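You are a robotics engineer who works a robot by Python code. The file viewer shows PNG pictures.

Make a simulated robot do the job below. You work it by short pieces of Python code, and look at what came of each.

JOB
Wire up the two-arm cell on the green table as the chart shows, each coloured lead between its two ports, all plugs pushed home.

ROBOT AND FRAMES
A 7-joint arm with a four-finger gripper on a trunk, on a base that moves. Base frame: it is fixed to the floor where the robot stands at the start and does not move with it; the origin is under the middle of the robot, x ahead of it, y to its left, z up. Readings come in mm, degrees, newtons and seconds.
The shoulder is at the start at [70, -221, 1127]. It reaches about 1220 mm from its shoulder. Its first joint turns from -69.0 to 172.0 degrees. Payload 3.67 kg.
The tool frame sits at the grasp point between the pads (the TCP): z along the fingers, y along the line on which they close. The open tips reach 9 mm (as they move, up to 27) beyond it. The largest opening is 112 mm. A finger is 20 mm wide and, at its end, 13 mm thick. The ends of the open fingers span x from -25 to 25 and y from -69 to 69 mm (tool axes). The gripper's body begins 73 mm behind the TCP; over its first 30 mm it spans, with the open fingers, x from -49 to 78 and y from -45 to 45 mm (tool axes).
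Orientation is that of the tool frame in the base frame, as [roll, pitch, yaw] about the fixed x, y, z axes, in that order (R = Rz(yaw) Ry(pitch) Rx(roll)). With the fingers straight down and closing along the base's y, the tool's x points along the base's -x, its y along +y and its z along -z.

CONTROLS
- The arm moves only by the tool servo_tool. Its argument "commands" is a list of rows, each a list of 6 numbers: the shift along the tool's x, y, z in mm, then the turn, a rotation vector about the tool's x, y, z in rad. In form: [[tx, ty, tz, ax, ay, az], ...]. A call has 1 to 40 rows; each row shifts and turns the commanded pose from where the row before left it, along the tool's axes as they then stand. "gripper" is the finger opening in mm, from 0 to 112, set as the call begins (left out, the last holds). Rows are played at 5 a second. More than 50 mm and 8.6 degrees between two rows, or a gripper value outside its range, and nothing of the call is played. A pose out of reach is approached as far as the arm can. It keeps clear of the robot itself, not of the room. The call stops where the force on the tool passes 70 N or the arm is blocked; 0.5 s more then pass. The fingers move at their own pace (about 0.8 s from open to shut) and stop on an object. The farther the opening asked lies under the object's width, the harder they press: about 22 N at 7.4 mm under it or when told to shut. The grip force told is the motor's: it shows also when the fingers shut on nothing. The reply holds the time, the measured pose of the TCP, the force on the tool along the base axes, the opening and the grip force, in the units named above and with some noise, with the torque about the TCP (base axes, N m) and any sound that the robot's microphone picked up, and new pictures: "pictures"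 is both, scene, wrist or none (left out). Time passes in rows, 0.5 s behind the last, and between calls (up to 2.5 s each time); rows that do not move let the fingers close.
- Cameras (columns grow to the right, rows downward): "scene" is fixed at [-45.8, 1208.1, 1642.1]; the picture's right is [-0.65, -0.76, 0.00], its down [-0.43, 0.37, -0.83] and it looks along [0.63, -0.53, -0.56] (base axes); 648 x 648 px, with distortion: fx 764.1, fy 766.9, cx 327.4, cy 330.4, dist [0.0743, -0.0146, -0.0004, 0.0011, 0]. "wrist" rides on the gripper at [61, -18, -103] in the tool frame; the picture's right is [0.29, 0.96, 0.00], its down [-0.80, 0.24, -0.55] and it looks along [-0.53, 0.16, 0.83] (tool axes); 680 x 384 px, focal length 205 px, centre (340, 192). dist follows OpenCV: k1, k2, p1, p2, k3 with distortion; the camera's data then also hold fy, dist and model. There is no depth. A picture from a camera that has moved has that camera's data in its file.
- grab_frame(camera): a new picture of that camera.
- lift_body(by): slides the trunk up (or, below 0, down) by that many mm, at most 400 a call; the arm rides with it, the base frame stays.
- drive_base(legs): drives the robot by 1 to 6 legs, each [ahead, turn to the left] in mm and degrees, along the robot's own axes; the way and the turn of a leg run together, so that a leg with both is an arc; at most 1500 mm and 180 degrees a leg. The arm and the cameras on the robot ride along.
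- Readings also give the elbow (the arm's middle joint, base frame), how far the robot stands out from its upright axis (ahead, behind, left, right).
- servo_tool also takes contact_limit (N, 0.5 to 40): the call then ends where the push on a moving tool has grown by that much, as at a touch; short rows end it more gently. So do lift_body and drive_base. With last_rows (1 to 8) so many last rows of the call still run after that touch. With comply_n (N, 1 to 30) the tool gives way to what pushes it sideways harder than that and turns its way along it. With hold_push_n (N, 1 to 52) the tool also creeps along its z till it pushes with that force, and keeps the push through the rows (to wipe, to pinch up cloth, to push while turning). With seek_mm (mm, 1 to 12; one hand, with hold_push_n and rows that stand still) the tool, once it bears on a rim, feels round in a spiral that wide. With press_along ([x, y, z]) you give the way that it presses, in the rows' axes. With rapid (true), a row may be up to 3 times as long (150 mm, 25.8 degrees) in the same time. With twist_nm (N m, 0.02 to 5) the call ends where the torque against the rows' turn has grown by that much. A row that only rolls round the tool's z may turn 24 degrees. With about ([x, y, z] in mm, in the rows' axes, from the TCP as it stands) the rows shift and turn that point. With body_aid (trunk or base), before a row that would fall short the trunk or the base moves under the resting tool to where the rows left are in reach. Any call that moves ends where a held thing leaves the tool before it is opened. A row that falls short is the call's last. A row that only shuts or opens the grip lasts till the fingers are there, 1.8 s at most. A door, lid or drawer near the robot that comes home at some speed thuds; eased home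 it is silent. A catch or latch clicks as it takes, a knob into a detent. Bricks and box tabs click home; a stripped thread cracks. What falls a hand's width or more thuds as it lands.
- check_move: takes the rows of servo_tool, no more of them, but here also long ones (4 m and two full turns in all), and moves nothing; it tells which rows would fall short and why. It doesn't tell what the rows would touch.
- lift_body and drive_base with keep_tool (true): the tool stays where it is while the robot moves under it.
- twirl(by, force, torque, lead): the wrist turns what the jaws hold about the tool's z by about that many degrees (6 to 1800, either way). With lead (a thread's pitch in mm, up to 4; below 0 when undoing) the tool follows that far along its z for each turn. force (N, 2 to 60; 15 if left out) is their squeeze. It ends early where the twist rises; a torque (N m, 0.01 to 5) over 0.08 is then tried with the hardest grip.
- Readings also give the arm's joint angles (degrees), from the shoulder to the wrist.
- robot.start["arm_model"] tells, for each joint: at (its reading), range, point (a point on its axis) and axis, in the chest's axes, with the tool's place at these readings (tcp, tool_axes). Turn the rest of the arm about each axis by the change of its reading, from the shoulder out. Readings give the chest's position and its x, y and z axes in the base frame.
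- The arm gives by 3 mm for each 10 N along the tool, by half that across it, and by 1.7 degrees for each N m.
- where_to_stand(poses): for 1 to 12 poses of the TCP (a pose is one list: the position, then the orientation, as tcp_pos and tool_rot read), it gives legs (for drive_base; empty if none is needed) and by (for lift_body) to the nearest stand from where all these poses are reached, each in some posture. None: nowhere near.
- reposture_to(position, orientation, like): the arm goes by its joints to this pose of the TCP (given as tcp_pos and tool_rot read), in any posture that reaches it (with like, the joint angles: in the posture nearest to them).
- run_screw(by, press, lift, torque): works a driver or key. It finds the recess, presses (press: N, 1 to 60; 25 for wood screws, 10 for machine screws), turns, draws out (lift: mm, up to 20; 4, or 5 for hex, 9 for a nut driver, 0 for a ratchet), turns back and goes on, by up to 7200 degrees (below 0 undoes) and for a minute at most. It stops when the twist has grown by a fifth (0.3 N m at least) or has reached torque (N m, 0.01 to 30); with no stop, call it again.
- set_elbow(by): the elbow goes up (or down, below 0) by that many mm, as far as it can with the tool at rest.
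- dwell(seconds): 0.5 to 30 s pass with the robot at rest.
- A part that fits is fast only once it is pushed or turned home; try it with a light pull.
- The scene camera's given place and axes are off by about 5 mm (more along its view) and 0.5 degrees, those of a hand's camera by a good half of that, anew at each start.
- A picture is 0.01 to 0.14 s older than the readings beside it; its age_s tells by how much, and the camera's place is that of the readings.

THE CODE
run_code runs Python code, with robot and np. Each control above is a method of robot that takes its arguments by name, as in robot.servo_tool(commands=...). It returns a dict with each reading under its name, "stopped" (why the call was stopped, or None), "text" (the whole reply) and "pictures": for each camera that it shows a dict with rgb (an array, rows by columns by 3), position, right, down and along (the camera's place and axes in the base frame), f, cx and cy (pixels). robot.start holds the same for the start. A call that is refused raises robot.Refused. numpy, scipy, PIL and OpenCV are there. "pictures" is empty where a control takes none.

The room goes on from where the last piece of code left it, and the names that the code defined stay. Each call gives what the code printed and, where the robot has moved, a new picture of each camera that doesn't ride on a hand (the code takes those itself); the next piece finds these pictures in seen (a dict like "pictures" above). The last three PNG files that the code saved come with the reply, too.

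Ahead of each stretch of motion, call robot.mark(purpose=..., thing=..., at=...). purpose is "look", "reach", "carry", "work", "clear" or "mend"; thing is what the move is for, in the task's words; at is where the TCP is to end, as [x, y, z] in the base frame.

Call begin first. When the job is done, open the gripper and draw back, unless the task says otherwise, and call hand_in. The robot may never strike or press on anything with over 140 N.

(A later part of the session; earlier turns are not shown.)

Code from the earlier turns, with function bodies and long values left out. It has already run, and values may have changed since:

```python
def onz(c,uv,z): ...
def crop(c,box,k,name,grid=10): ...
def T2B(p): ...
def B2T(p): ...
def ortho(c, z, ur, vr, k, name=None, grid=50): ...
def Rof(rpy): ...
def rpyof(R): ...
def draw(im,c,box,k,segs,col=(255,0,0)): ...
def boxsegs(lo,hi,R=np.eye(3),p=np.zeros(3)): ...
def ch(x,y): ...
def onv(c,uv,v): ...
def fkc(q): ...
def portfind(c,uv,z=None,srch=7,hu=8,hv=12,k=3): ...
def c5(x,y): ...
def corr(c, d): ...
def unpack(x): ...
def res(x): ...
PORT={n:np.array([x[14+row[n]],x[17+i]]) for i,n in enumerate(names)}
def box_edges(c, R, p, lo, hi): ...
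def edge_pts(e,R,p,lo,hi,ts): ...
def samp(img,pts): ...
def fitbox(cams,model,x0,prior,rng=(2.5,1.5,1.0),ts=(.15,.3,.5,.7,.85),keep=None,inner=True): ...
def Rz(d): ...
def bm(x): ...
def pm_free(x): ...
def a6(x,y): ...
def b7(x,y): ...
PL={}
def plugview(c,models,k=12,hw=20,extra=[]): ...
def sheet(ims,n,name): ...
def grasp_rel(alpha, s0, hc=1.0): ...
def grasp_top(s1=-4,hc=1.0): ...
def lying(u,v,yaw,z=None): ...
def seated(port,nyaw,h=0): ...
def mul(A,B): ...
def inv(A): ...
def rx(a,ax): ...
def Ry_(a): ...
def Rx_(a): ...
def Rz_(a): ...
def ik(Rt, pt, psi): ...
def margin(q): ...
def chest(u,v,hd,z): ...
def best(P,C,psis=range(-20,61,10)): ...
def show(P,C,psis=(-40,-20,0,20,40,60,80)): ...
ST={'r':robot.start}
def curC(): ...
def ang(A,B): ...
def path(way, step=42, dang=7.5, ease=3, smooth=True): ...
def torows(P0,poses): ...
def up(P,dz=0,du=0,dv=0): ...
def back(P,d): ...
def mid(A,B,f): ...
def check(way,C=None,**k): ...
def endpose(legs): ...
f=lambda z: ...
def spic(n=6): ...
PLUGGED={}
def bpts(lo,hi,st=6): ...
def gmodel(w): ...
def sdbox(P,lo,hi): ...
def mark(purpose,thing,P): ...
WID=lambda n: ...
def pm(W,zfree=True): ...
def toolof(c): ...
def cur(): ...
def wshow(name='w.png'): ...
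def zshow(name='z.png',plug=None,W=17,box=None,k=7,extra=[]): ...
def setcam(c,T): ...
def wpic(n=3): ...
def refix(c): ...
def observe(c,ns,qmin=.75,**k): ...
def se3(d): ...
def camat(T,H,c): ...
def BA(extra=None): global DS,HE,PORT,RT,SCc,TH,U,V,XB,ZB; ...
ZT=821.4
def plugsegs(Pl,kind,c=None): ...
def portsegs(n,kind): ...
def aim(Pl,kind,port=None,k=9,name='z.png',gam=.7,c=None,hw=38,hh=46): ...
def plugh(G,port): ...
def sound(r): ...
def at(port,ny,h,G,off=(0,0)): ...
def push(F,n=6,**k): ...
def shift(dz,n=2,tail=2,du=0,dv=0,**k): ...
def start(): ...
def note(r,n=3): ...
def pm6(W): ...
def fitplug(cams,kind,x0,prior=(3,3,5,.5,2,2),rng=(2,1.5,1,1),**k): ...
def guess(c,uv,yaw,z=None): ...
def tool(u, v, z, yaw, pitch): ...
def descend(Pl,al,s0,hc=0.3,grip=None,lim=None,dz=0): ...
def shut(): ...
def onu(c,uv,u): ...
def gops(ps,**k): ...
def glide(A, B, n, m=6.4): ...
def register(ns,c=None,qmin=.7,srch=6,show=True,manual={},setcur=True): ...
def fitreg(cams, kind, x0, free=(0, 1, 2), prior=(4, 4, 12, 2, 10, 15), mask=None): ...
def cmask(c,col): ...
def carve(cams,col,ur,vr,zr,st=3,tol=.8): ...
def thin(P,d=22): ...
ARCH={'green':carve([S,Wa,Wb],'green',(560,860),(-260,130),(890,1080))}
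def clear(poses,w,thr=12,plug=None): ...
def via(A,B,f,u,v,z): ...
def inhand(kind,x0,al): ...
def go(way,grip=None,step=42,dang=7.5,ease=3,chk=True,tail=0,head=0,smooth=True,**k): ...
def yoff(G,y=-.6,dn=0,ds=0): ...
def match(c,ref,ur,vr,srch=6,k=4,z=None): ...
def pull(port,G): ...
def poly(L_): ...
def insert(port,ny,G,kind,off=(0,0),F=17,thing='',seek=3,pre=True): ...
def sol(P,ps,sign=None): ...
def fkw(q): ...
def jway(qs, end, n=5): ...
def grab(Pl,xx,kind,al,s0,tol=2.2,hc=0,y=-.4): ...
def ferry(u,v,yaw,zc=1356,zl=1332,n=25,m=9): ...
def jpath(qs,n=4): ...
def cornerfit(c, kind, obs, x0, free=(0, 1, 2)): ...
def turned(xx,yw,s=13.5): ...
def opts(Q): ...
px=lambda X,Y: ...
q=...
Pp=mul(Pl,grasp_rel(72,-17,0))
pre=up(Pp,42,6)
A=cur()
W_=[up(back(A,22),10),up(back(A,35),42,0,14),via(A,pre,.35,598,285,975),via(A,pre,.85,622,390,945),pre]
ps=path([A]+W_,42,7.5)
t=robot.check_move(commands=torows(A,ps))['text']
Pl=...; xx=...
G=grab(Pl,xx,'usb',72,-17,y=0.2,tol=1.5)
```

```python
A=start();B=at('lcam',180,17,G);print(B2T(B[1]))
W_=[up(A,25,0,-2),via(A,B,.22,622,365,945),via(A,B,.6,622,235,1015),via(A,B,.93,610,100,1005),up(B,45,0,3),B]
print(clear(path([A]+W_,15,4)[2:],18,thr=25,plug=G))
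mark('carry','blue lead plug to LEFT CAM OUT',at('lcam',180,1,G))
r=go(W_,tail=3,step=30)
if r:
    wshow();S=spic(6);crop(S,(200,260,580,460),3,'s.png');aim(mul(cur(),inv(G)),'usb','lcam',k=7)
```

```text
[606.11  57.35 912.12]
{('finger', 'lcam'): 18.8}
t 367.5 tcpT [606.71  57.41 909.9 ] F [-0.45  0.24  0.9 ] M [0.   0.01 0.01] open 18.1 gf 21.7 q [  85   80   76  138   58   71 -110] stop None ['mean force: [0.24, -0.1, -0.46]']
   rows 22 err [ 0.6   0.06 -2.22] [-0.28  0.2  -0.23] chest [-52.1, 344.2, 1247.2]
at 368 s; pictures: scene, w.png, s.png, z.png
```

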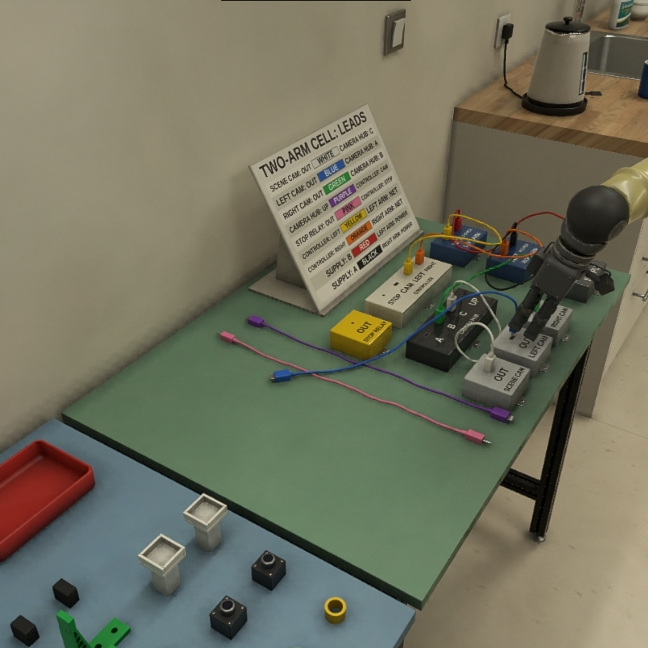

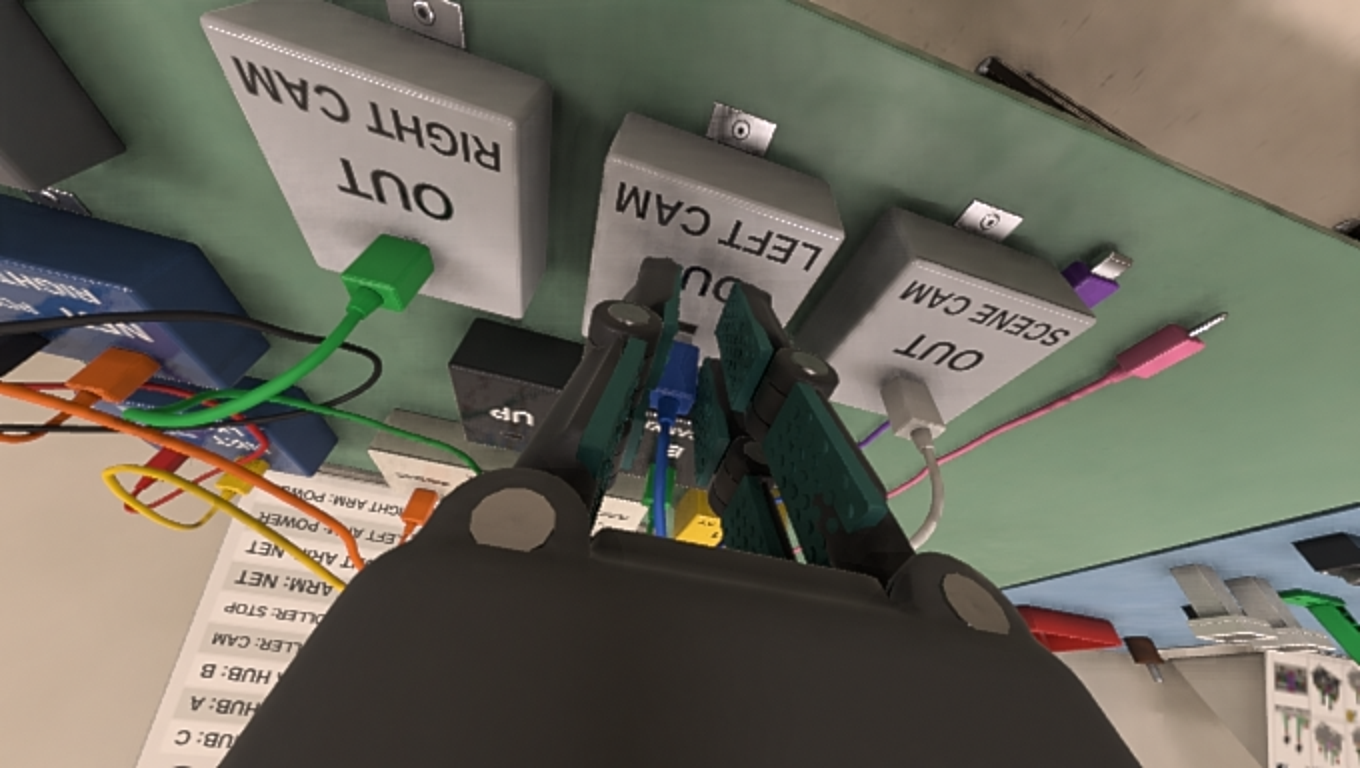

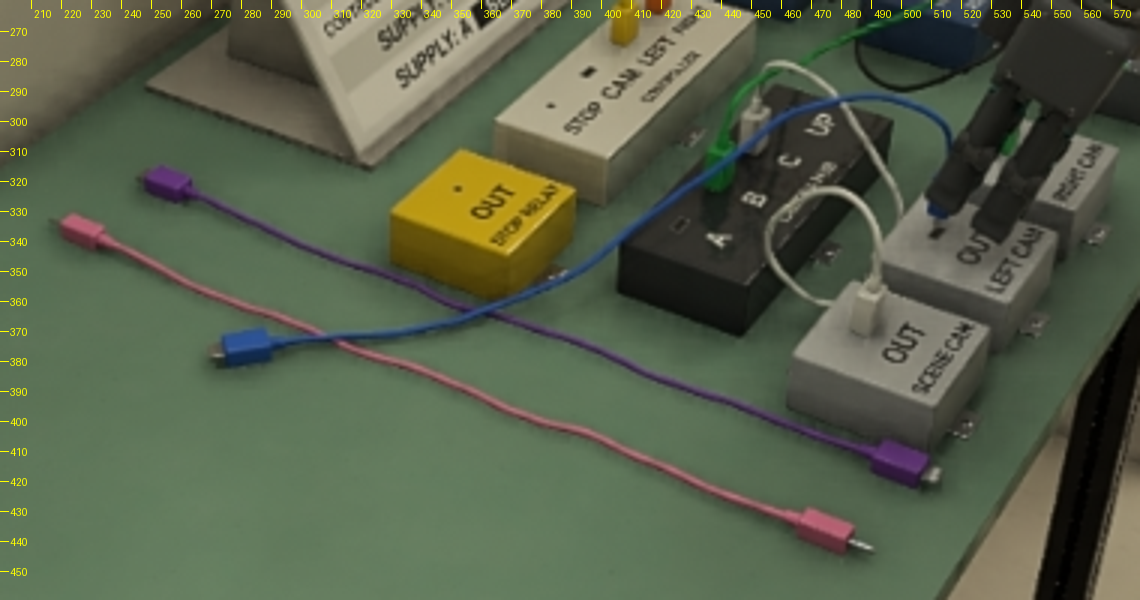

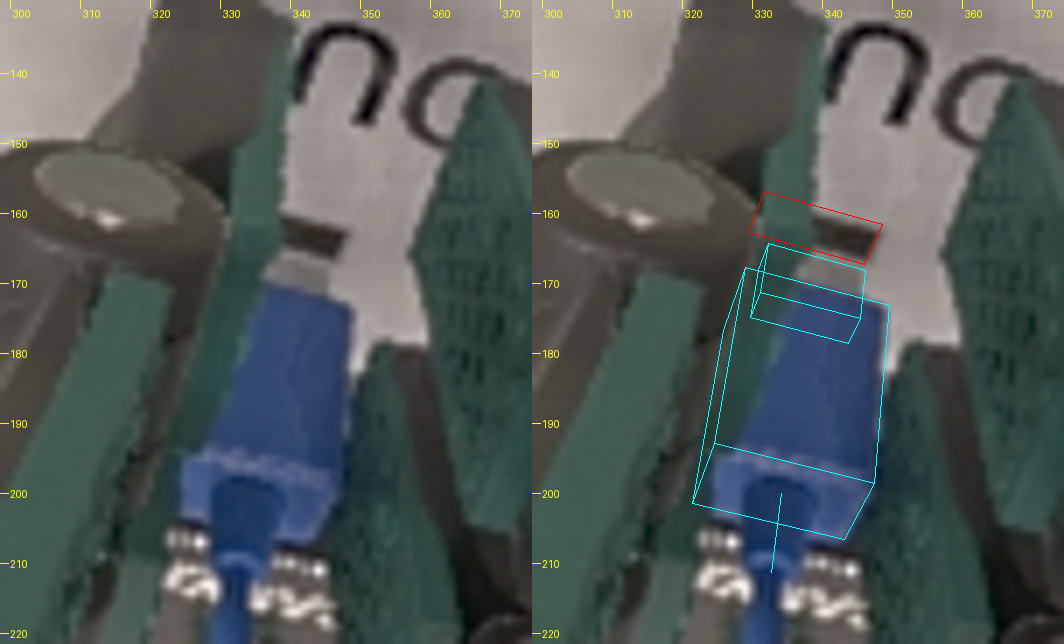

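```python
ST['cmd']=cur()
ok=insert('lcam',180,G,'usb',off=(.6,.9),thing='blue lead plug into LEFT CAM OUT')
aim(mul(cur(),inv(G)),'usb','lcam',k=7)
S=spic(8);x0=B2T(onz(S,(274,376),ZT+5));print(x0)
Pl,xx=fitreg([S],'usb',[x0[0],x0[1],35,ZT]);aim(Pl,'usb',c=S,name='z1.png',k=12,hw=22,hh=20)
```

```text
t 368.2 tcpT [605.64  56.27 907.7 ] F [0.77 0.5  0.1 ] M [ 0.03  0.01 -0.01] open 18.1 gf 21.6 q [  85   79   76  138   57   71 -109] stop None []
   rows 1 err [-1.07 -1.99  1.08] [-0.02 -0.4   0.24] chest [-52.0, 344.3, 1247.2]
t 372.0 tcpT [604.92  57.73 892.7 ] F [-3.49 -0.53  1.3 ] M [-0.01  0.08  0.01] open 18.1 gf 21.6 q [  84   79   74  139   52   69 -108] stop stopped in row 3: it sank and bears again, or is held from two sides; the commanded pose is now the measured one ['mean force: [-0.7, 0.31, 7.03]', 'the tool went since the first touch: [-1.0, -0.2, -7.2]', 'heard: snap', 'stopped in row 3: it sank and bears again, or is held from two sides; the commanded pose is now the measured one']
   plug face rel. port [ 0.31  0.59 -1.26]
t 372.8 tcpT [605.34  57.71 892.9 ] F [-2.17  0.44 -6.9 ] M [0.05 0.28 0.  ] open 18.1 gf 22.2 q [  84   79   74  139   53   70 -108] stop None ['mean force: [-2.53, -0.18, -6.49]']
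   plug face rel. port [ 0.37  0.59 -1.34]
HOME
[942.83 344.88 826.4 ]
   fit [940.97 345.72  47.16 821.4    0.     0.  ] 0.34
at 373 s; pictures: scene, z.png, z1.png
```

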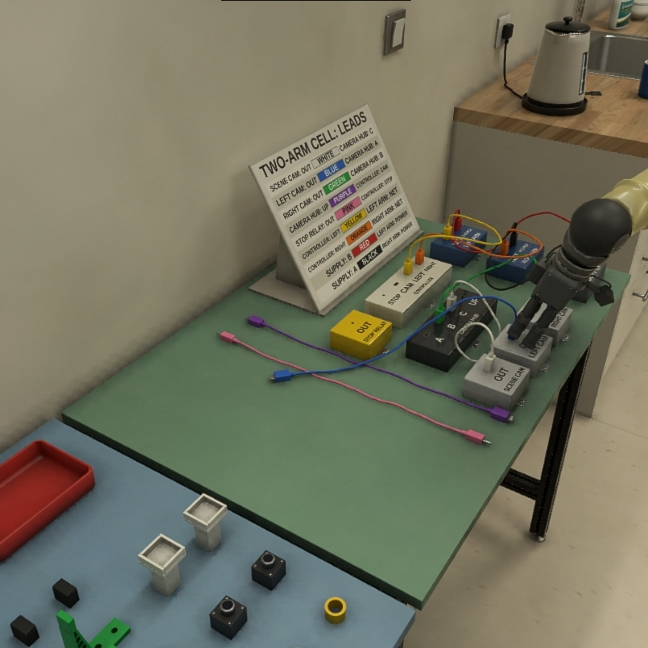

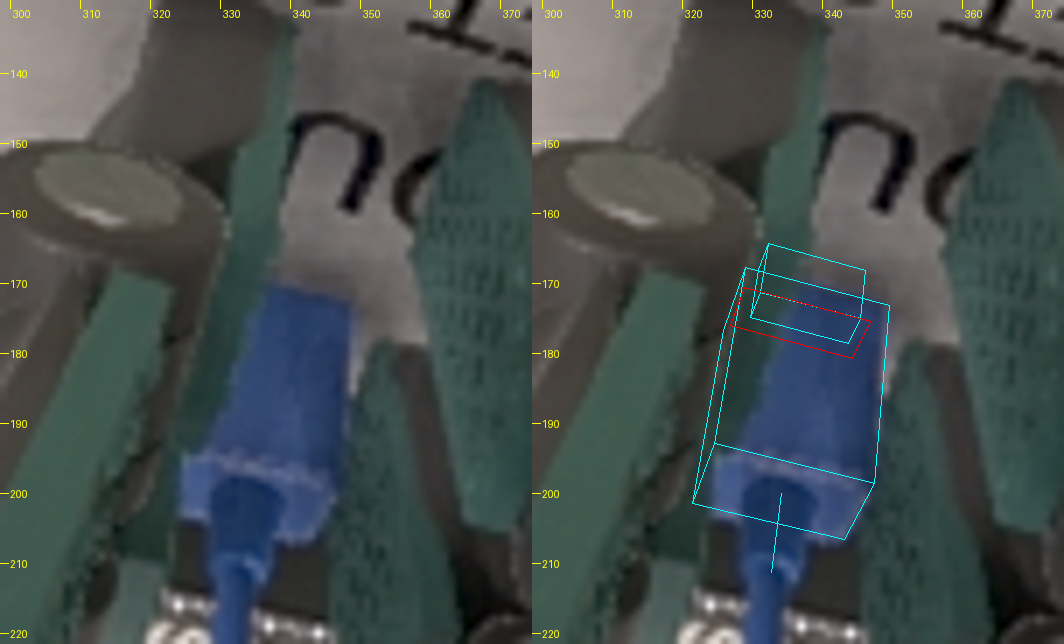

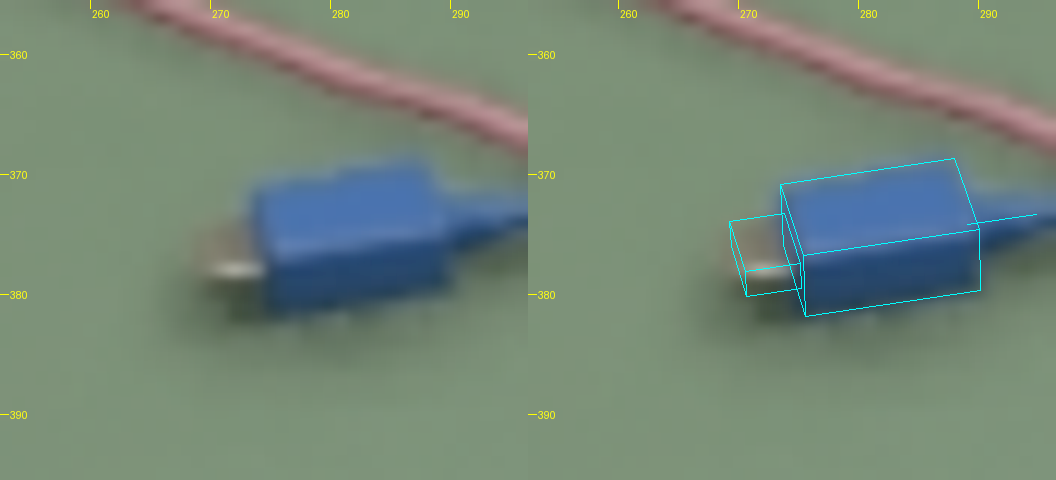

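```python
PLUGGED['lcam']='blue';xx[:2]+=[1,.5]
ARCH['blue']=poly([(632,58,897),(640,58,925),(675,65,942),(715,95,935),(760,145,895),(800,190,848),(850,245,826),(900,300,826)])
for yw in (47,41,35):
  for al in (70,66,62):
    P=mul(turned(xx,yw,15),grasp_rel(al,-15,0));print(yw,al,clear([P],28,thr=14))
for al in (66,62): print(al,clear([at('A',0,0,grasp_rel(al,-15,0)),at('A',0,0,grasp_rel(al-4,-15,0))],18,thr=20))
P=mul(turned(xx,38,15),grasp_rel(66,-15,0))
for ps in (20,40,55,70,80,90): print(ps,[None if (q:=sol(P,ps,s)) is None else q.round().astype(int).tolist() for s in(1,-1)])
```

```text
47 70 {('finger', 'table'): 0.0, ('link', 'table'): 11.3, ('body', 'relay'): -10.1, ('body', 'arch blue'): 10.7, ('wrist', 'arch blue'): 0.3}
47 66 {('finger', 'table'): 0.0, ('link', 'table'): 13.6, ('body', 'relay'): -2.5, ('wrist', 'arch blue'): 10.6}
47 62 {('finger', 'table'): 0.0, ('body', 'relay'): 4.7}
41 70 {('finger', 'table'): 0.0, ('link', 'table'): 11.3, ('body', 'relay'): -1.8, ('link', 'arch blue'): 13.7, ('body', 'arch blue'): 10.7, ('wrist', 'arch blue'): 2.2}
41 66 {('finger', 'table'): 0.0, ('link', 'table'): 13.6, ('body', 'relay'): 0.4}
41 62 {('finger', 'table'): 0.0, ('body', 'relay'): 9.6}
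35 70 {('finger', 'table'): 0.0, ('link', 'table'): 11.3, ('body', 'relay'): 7.2, ('finger', 'arch blue'): 13.5, ('link', 'arch blue'): 11.1, ('body', 'arch blue'): 10.8}
35 66 {('finger', 'table'): 0.0, ('link', 'table'): 13.6, ('body', 'relay'): 11.6, ('link', 'arch blue'): 14.0}
35 62 {('finger', 'table'): 0.0}
66 {('finger', 'hub'): -0.0, ('finger', 'plug B'): 19.0, ('link', 'plug B'): 13.7, ('finger', 'arch blue'): 1.1, ('link', 'arch blue'): 16.4}
62 {('finger', 'hub'): -1.2, ('finger', 'plug B'): 19.0, ('link', 'plug B'): 13.7, ('finger', 'arch blue'): 1.3, ('link', 'arch blue'): 17.1}
20 [[110, 14, 14, 101, -37, 47, 171], [110, 14, 14, 101, 143, -47, -9]]
40 [[104, 28, 30, 101, -35, 38, 151], [104, 28, 30, 101, 145, -38, -29]]
55 [[97, 37, 44, 101, -29, 31, 133], [97, 37, 44, 101, 151, -31, -47]]
70 [[85, 43, 61, 101, -18, 26, 111], [85, 43, 61, 101, 162, -26, -69]]
80 [[75, 46, 75, 101, -7, 25, 92], [75, 46, 75, 101, 173, -25, -88]]
90 [[65, 47, 89, 101, 4, 24, 73], [65, 47, 89, 101, -176, -24, -107]]
at 373 s; pictures: none, as the robot has not moved
```

```python
Pp=mul(turned(xx,36,16.5),grasp_rel(64,-16.5,0));pre=back(up(Pp,42),6);A=cur()
print(clear([Pp],28,thr=20))
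P1=up(back(A,35),75,12,5);qa=sol(P1,80,1);qe=sol(up(pre,50),72,1);print(B2T(P1[1]),qa.round(),qe.round())
J=jpath([qa,qe],7);print(np.array([B2T(w[1]) for w in J]).round(0).tolist())
J=[up(w,max(0,zz-B2T(w[1])[2])) for w,zz in zip(J,(1020,1025,1020,1005,985,965,940))]
W_=[up(back(A,22),10),P1]+J+[pre]
ps=path([A]+W_,44,8.4);print(len(ps),clear(path([A]+W_,15,4)[4:],28,thr=30));t=robot.check_move(commands=torows(A,ps))['text'];print(t)
```

```text
{('finger', 'table'): 0.0, ('link', 'table'): 14.8, ('body', 'relay'): 10.5, ('finger', 'arch blue'): 16.6, ('link', 'arch blue'): 15.3}
[ 605.42   62.58 1000.81] [ 125.   78.   46.  142.   68.   72. -109.] [ 93.  46.  63. 108.   4.  29.  94.]
[[675.0, 73.0, 1001.0], [739.0, 94.0, 1001.0], [795.0, 124.0, 1000.0], [842.0, 164.0, 995.0], [878.0, 212.0, 986.0], [903.0, 266.0, 971.0], [916.0, 323.0, 950.0]]
26 {('finger', 'arch blue'): 18.6}
every row is in reach
at 373 s; pictures: scene
```

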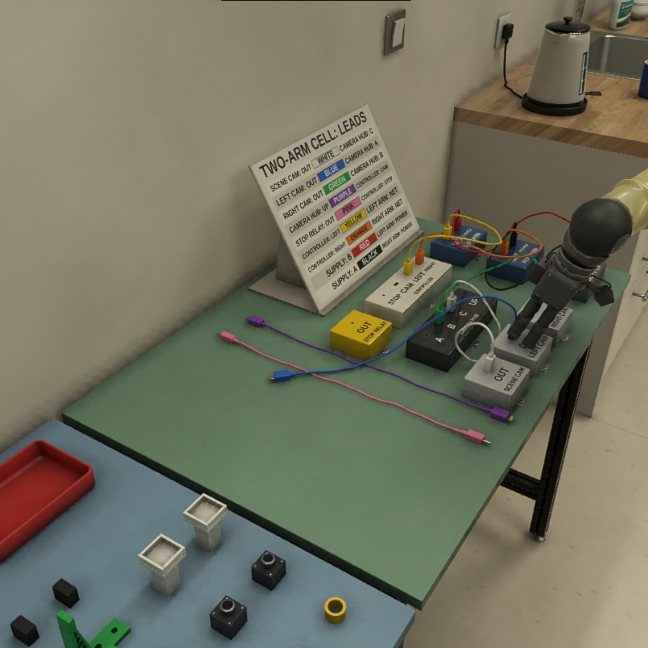

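```python
mark('reach','second plug of the blue lead',Pp)
r=go(W_,grip=28,head=2,tail=2,step=44,dang=8.2)
if r: Pl,xx=fitreg([ST['W']],'usb',xx);aim(Pl,'usb',k=7);wshow()
```

```text
t 379.8 tcpT [915.52 323.13 907.  ] F [ 0.2  -0.37  0.1 ] M [-0.01  0.    0.02] open 28.1 gf 0.1 q [ 54  47 110 105  23  33  48] stop None ['mean force: [0.2, -0.02, -0.26]']
   rows 31 err [-0.32 -0.15  6.8 ] [ 0.06  0.6  -0.36] chest [-51.7, 346.6, 1245.9]
   fit [943.17 346.73  45.53 821.4    0.     0.  ] 0.31
at 380 s; pictures: scene, z.png, w.png
```

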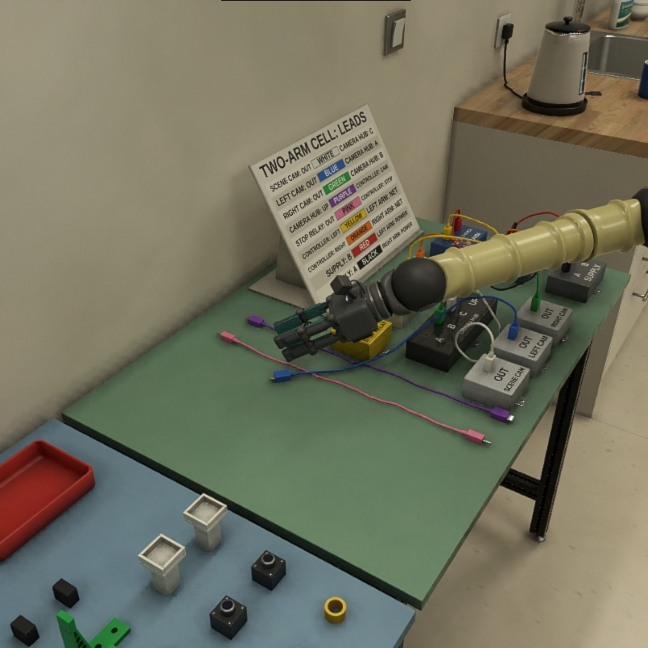

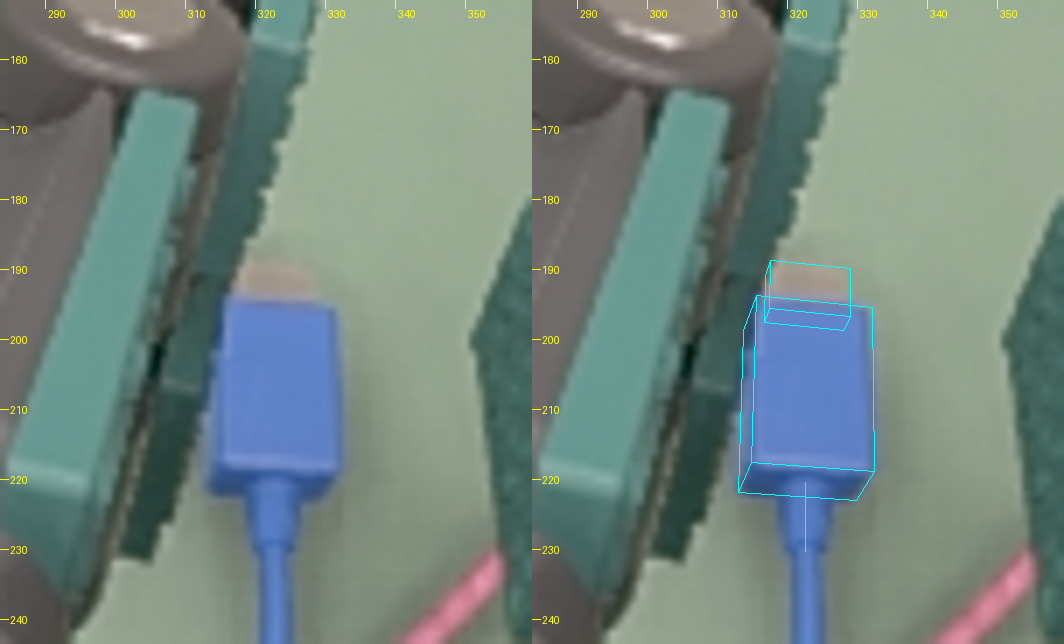

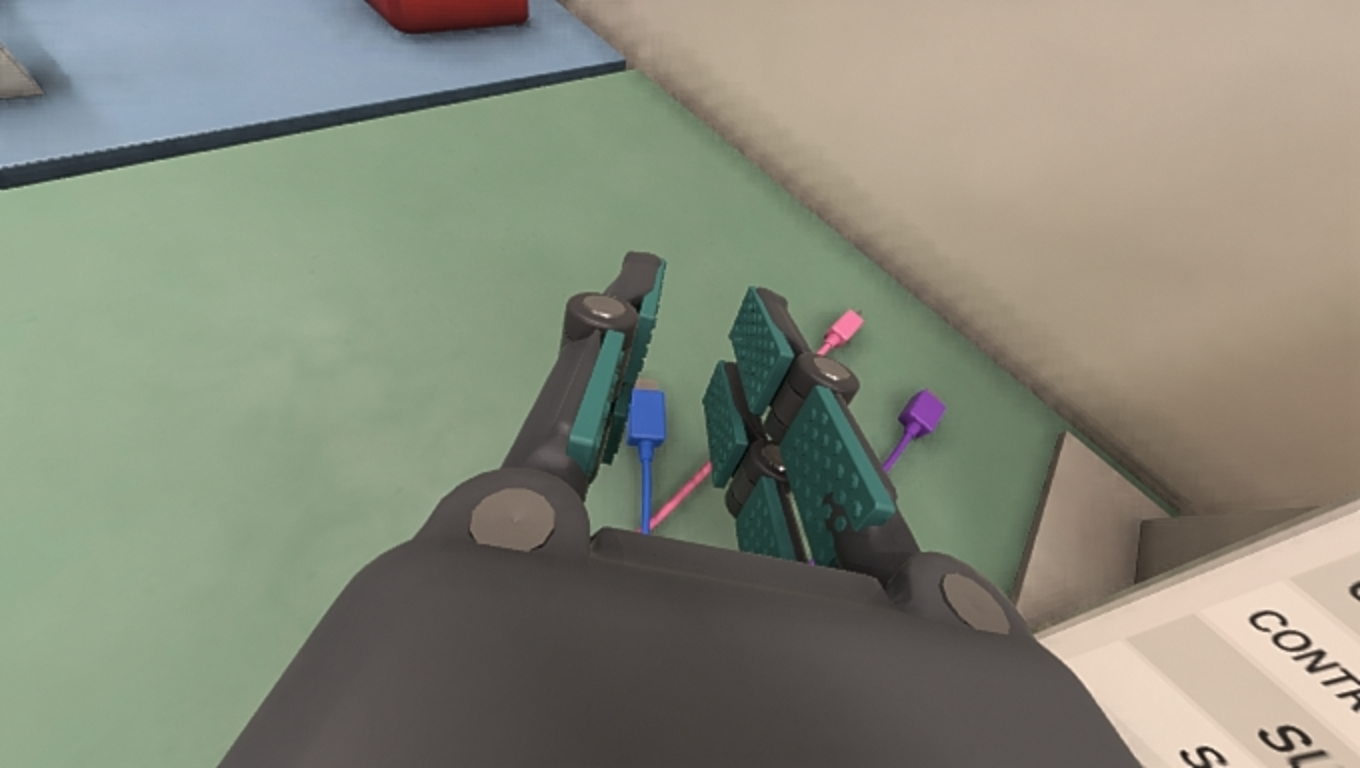

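```python
def arm_clear(q,rad=47):
    pts=fkc(q)[2];C_=curC();E_,W_=[B2T(C_[0]@pts[i]+C_[1]) for i in (3,5)]
    L_=np.array([E_+(W_-E_)*t for t in np.linspace(0,1,40)]);o={}
    for n,A_ in ARCH.items():
        d=np.linalg.norm(A_[:,None]-L_[None],axis=2).min()-rad
        if d<30: o[n]=round(float(d))
    for n in PLUGGED:
        d=np.linalg.norm(L_-[*PORT[n],897],axis=1).min()-rad
        if d<40: o['plug '+n]=round(float(d))
    return E_.round(),W_.round(),o
print(arm_clear(np.array(ST['r']['joint angles'])))
Pp=mul(turned(xx,35,16.5),grasp_rel(64,-16.5,0));print(clear([Pp],28,thr=20))
for ps in (80,90,100,105): q=sol(Pp,ps,1);print(ps,q.round(),arm_clear(q))
```

```text
(array([ 486., -192., 1031.]), array([ 754.,  206., 1002.]), {'blue': 24})
{('finger', 'table'): 0.0, ('link', 'table'): 14.8, ('body', 'relay'): 12.9, ('finger', 'arch blue'): 17.0, ('link', 'arch blue'): 15.4}
80 [ 76.  46.  75. 102.  -2.  29.  89.] (array([ 548., -175., 1144.]), array([758., 213., 953.]), {'white': 15, 'blue': 21})
90 [ 66.  47.  89. 102.   7.  29.  73.] (array([ 522., -184., 1087.]), array([758., 213., 953.]), {'white': 6, 'blue': 9})
100 [ 55.  46. 103. 102.  15.  30.  57.] (array([ 494., -182., 1030.]), array([758., 213., 953.]), {'white': -5, 'blue': -7})
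105 [ 50.  45. 110. 102.  18.  32.  49.] (array([ 480., -177., 1002.]), array([758., 213., 953.]), {'white': -11, 'blue': -13, 'plug lcam': 30})
at 380 s; pictures: none, as the robot has not moved
```

```python
r=note(robot.set_elbow(by=140));print(arm_clear(np.array(ST['r']['joint angles'])))
Pl,xx=fitreg([ST['W']],'usb',xx)
G=grab(turned(xx,35.5,16.5),xx,'usb',64,-16.5,y=0.2,tol=1.6)
print(arm_clear(np.array(ST['r']['joint angles'])))
```

```text
t 381.9 tcpT [915.4  323.07 906.9 ] F [-0.65 -0.43  0.  ] M [ 0.01 -0.03  0.04] open 28.1 gf 0.1 q [ 80  48  75 105   4  28  84] stop None []
(array([ 540., -191., 1174.]), array([ 753.,  206., 1003.]), {})
   fit [943.12 346.79  45.67 821.4    0.     0.  ] 0.3
t 383.9 tcpT [919.33 327.53 855.5 ] F [-0.34 -0.11 -0.1 ] M [ 0.03  0.   -0.04] open 28.1 gf 0.1 q [ 75  46  77 102  -1  28  87] stop None ['mean force: [-0.09, 0.2, -0.08]']
   rows 9 err [-1.64  0.12 -0.07] [-0.29  0.   -0.15] chest [-52.8, 346.1, 1248.8]
   fit [942.71 346.24  45.83 821.4    0.     0.  ] 0.39
   corner in plug frame [-16.92   1.2   -5.57] yaw off -10.5
t 384.7 tcpT [919.24 327.56 855.7 ] F [-0.02  0.63 -0.1 ] M [-0.01 -0.02  0.  ] open 18.0 gf 21.2 q [ 75  46  77 102  -1  28  87] stop None ['mean force: [-0.24, 0.21, -0.34]']
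(array([ 543., -176., 1137.]), array([757., 214., 953.]), {'white': 14, 'blue': 21})
at 385 s; pictures: scene, z0.png, z.png
```

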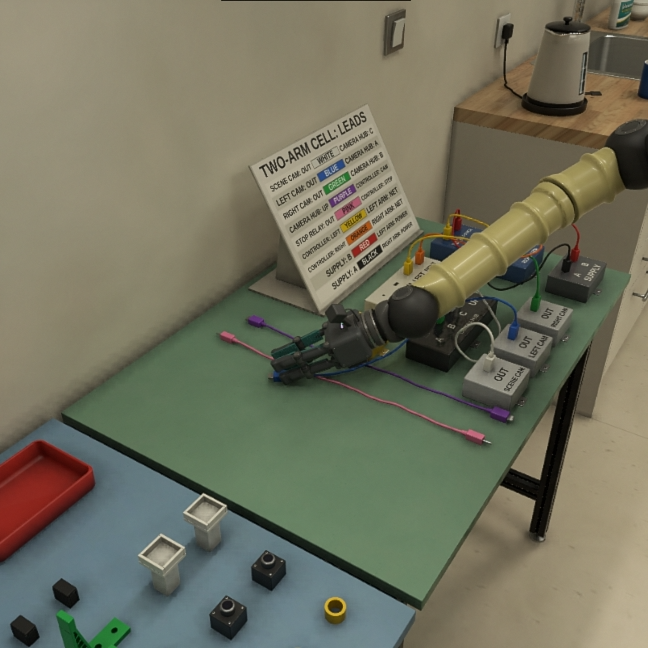

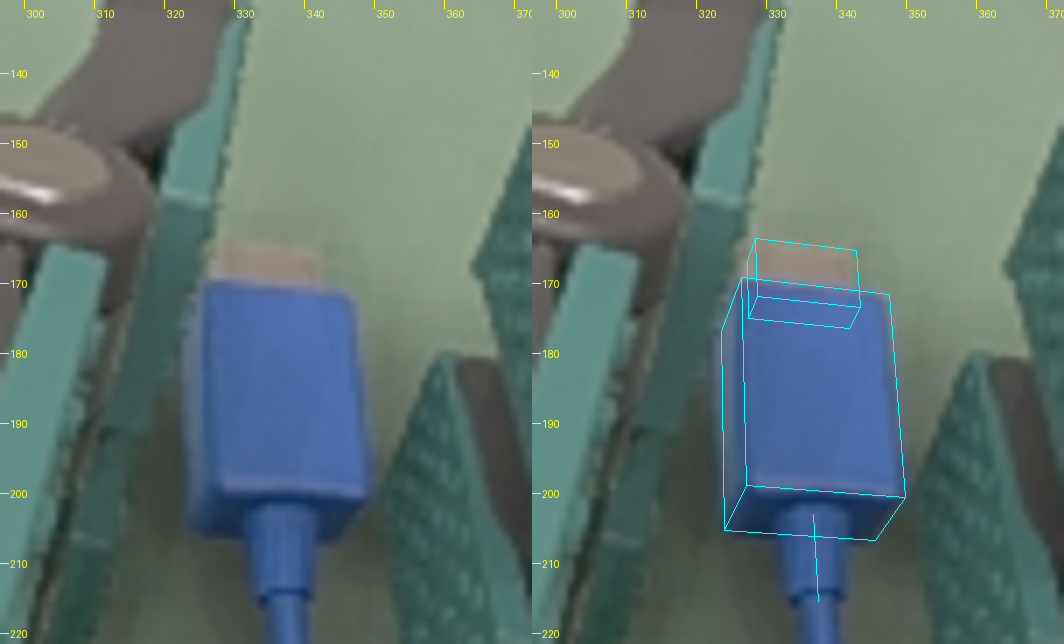

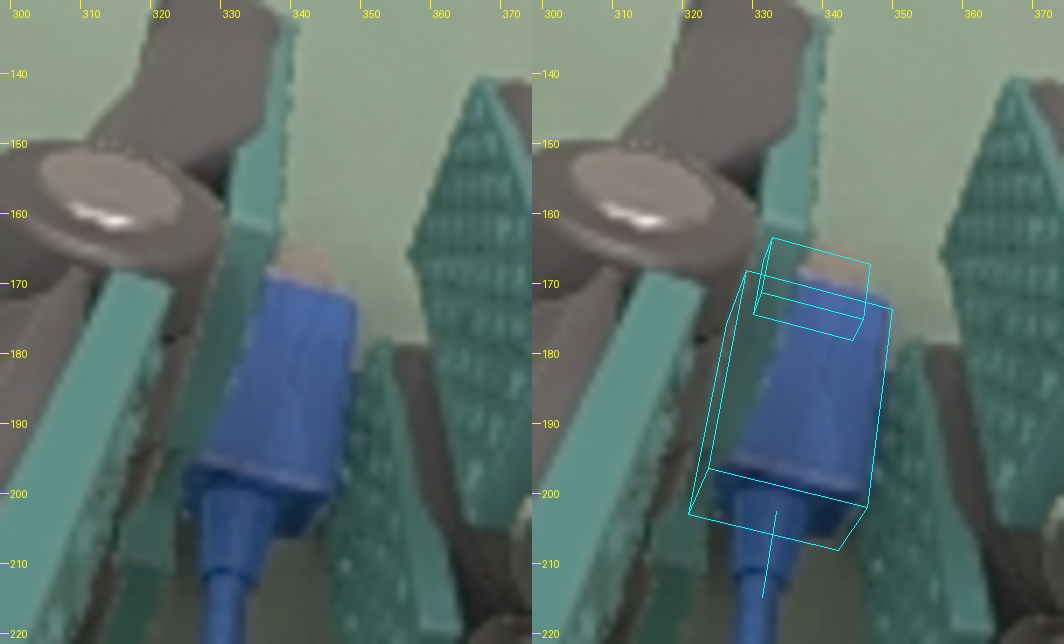

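```python
G=yoff(G,0,0,1.3)
A=start();B=at('A',0,17,G);print(B2T(B[1]))
W_=[up(A,30,-2,-3),via(A,B,.2,905,295,985),via(A,B,.62,860,205,1095),via(A,B,.95,812,130,1085),up(B,60,6,-1),B]
print(clear(path([A]+W_,15,4)[2:],18,thr=25,plug=G))
mark('carry','blue lead plug to CAMERA HUB A',at('A',0,1,G))
r=go(W_,tail=3,step=34)
if r:
    wshow();S=spic(6);crop(S,(360,230,580,430),5,'s.png');aim(mul(cur(),inv(G)),'usb','A',k=7,gam=.55)
```

```text
[790.06 133.64 908.46]
{('finger', 'plug B'): 19.1, ('finger', 'hub'): 19.1, ('finger', 'arch blue'): 1.4, ('plug', 'arch blue'): 8.9}
t 389.6 tcpT [790.93 134.93 909.7 ] F [-0.2  -0.67 -0.8 ] M [-0.    0.02 -0.03] open 18.0 gf 22.0 q [106  40  48  89 124  79  39] stop None ['mean force: [0.1, -0.4, -0.28]']
   rows 24 err [0.87 1.3  1.24] [ 0.12 -0.2   0.05] chest [-52.7, 346.0, 1248.6]
at 390 s; pictures: scene, w.png, s.png, z.png
```

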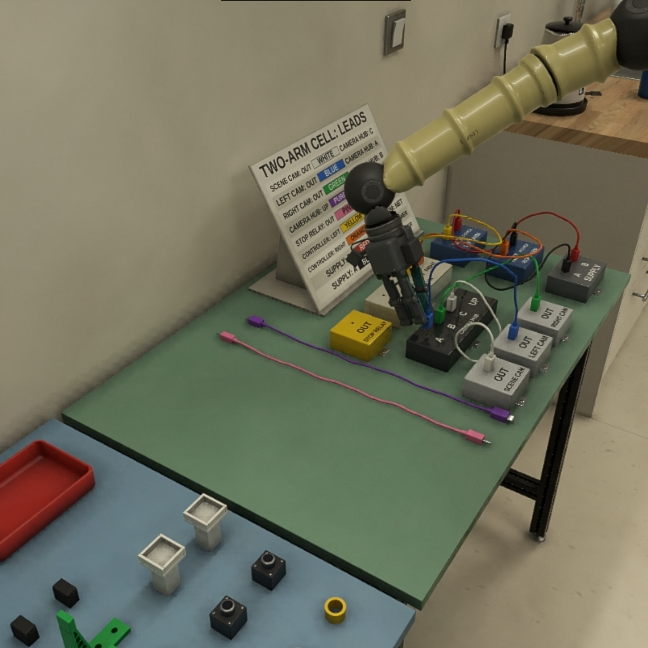

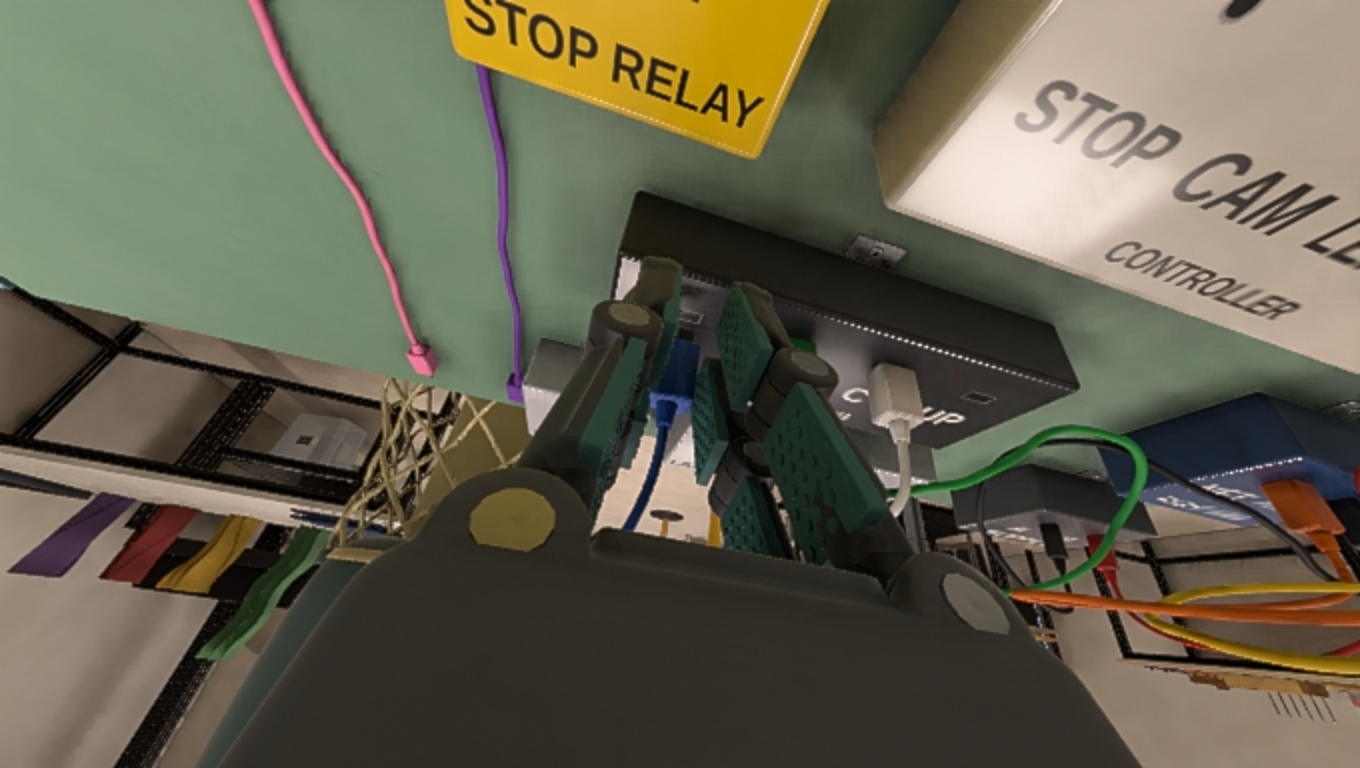

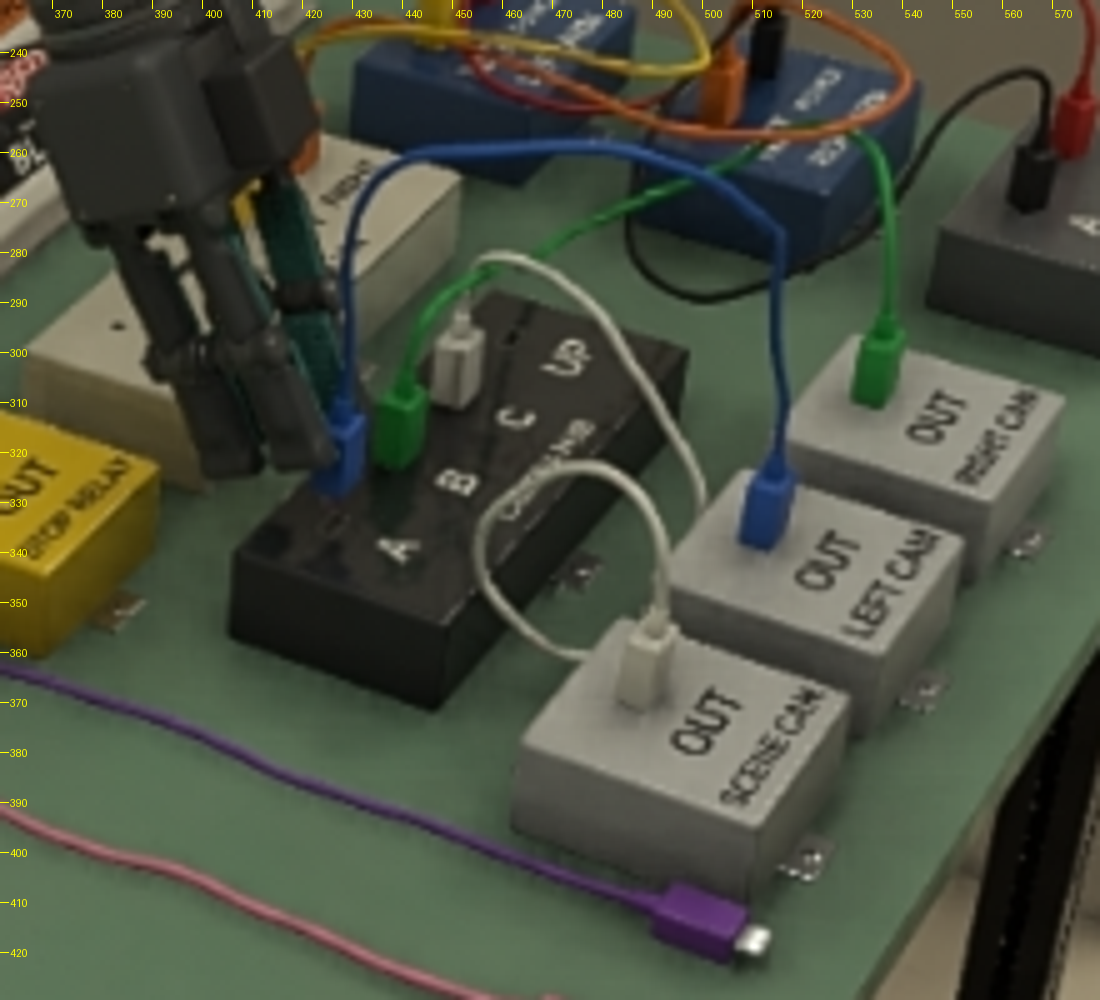

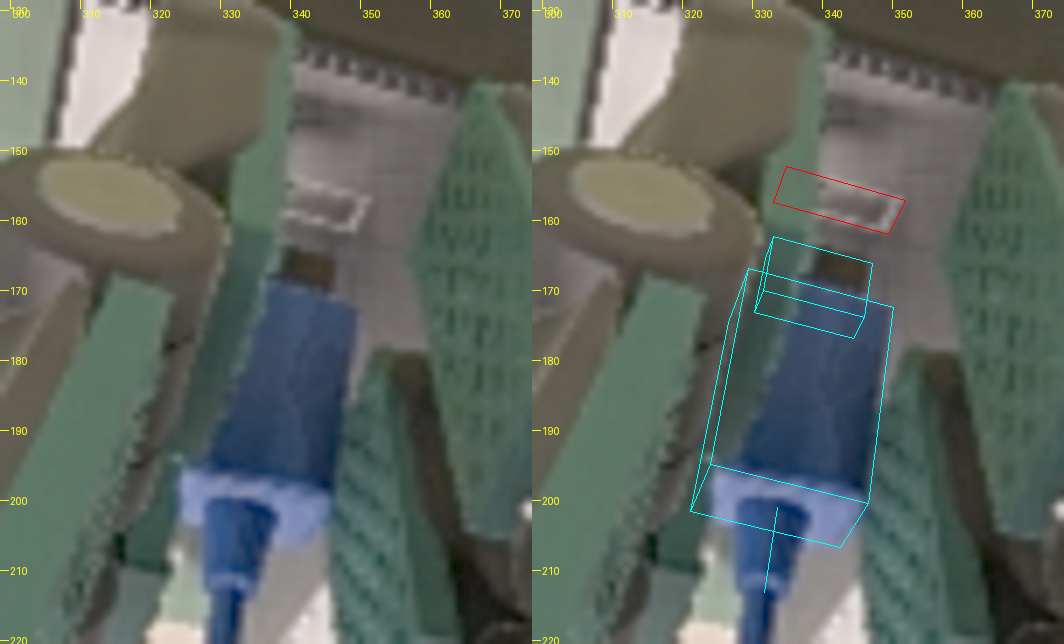

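```python
ST['cmd']=cur()
ok=insert('A',0,G,'usb',off=(.5,.2),thing='blue lead plug into CAMERA HUB A')
aim(mul(cur(),inv(G)),'usb','A',k=7,gam=.55);wshow()
S=spic(8)
for k_,kd in (('purple_f','usb'),('purple_n','usb'),('pink_f','jack'),('pink_n','jack')): print(k_,PL[k_][:3]);fitreg([S],kd,np.r_[PL[k_][:3]])
```

```text
t 390.8 tcpT [792.81 134.58 903.2 ] F [ 0.02 -0.63 -0.3 ] M [0.02 0.02 0.03] open 18.0 gf 21.6 q [106  40  48  89 123  79  40] stop None []
   rows 2 err [2.25 0.75 0.24] [-0.19 -0.1   0.23] chest [-52.5, 346.0, 1248.6]
t 394.6 tcpT [792.32 133.27 889.  ] F [0.08 0.6  0.7 ] M [ 0.04  0.05 -0.03] open 18.0 gf 21.8 q [104  39  48  86 125  81  37] stop stopped in row 3: it sank and bears again, or is held from two sides; the commanded pose is now the measured one ['mean force: [0.64, -0.33, 7.66]', 'the tool went since the first touch: [1.2, 0.5, -8.0]', 'heard: snap', 'stopped in row 3: it sank and bears again, or is held from two sides; the commanded pose is now the measured one']
   plug face rel. port [ 0.45 -0.55 -0.71]
t 397.4 tcpT [792.03 133.35 889.3 ] F [ 0.37  0.2  -7.8 ] M [ 0.01 -0.23 -0.03] open 18.0 gf 21.7 q [104  39  48  87 125  81  38] stop None ['mean force: [0.13, 0.5, -7.44]']
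   plug face rel. port [ 0.42 -0.46 -0.68]
HOME
purple_f [1084.8   227.28   -1.74]
   fit [1084.98  226.24   -2.41  821.4     0.      0.  ] 0.28
purple_n [567.93 225.98 180.96]
   fit [569.   224.12 182.57 821.4    0.     0.  ] 0.37
pink_f [1096.64  298.98   -0.6 ]
   fit [1096.42  297.58   -0.88  821.4     0.      0.  ] 0.37
pink_n [579.34 298.25 180.39]
   fit [579.84 296.65 180.85 821.4    0.     0.  ] 0.39
at 397 s; pictures: scene, z.png, w.png
```

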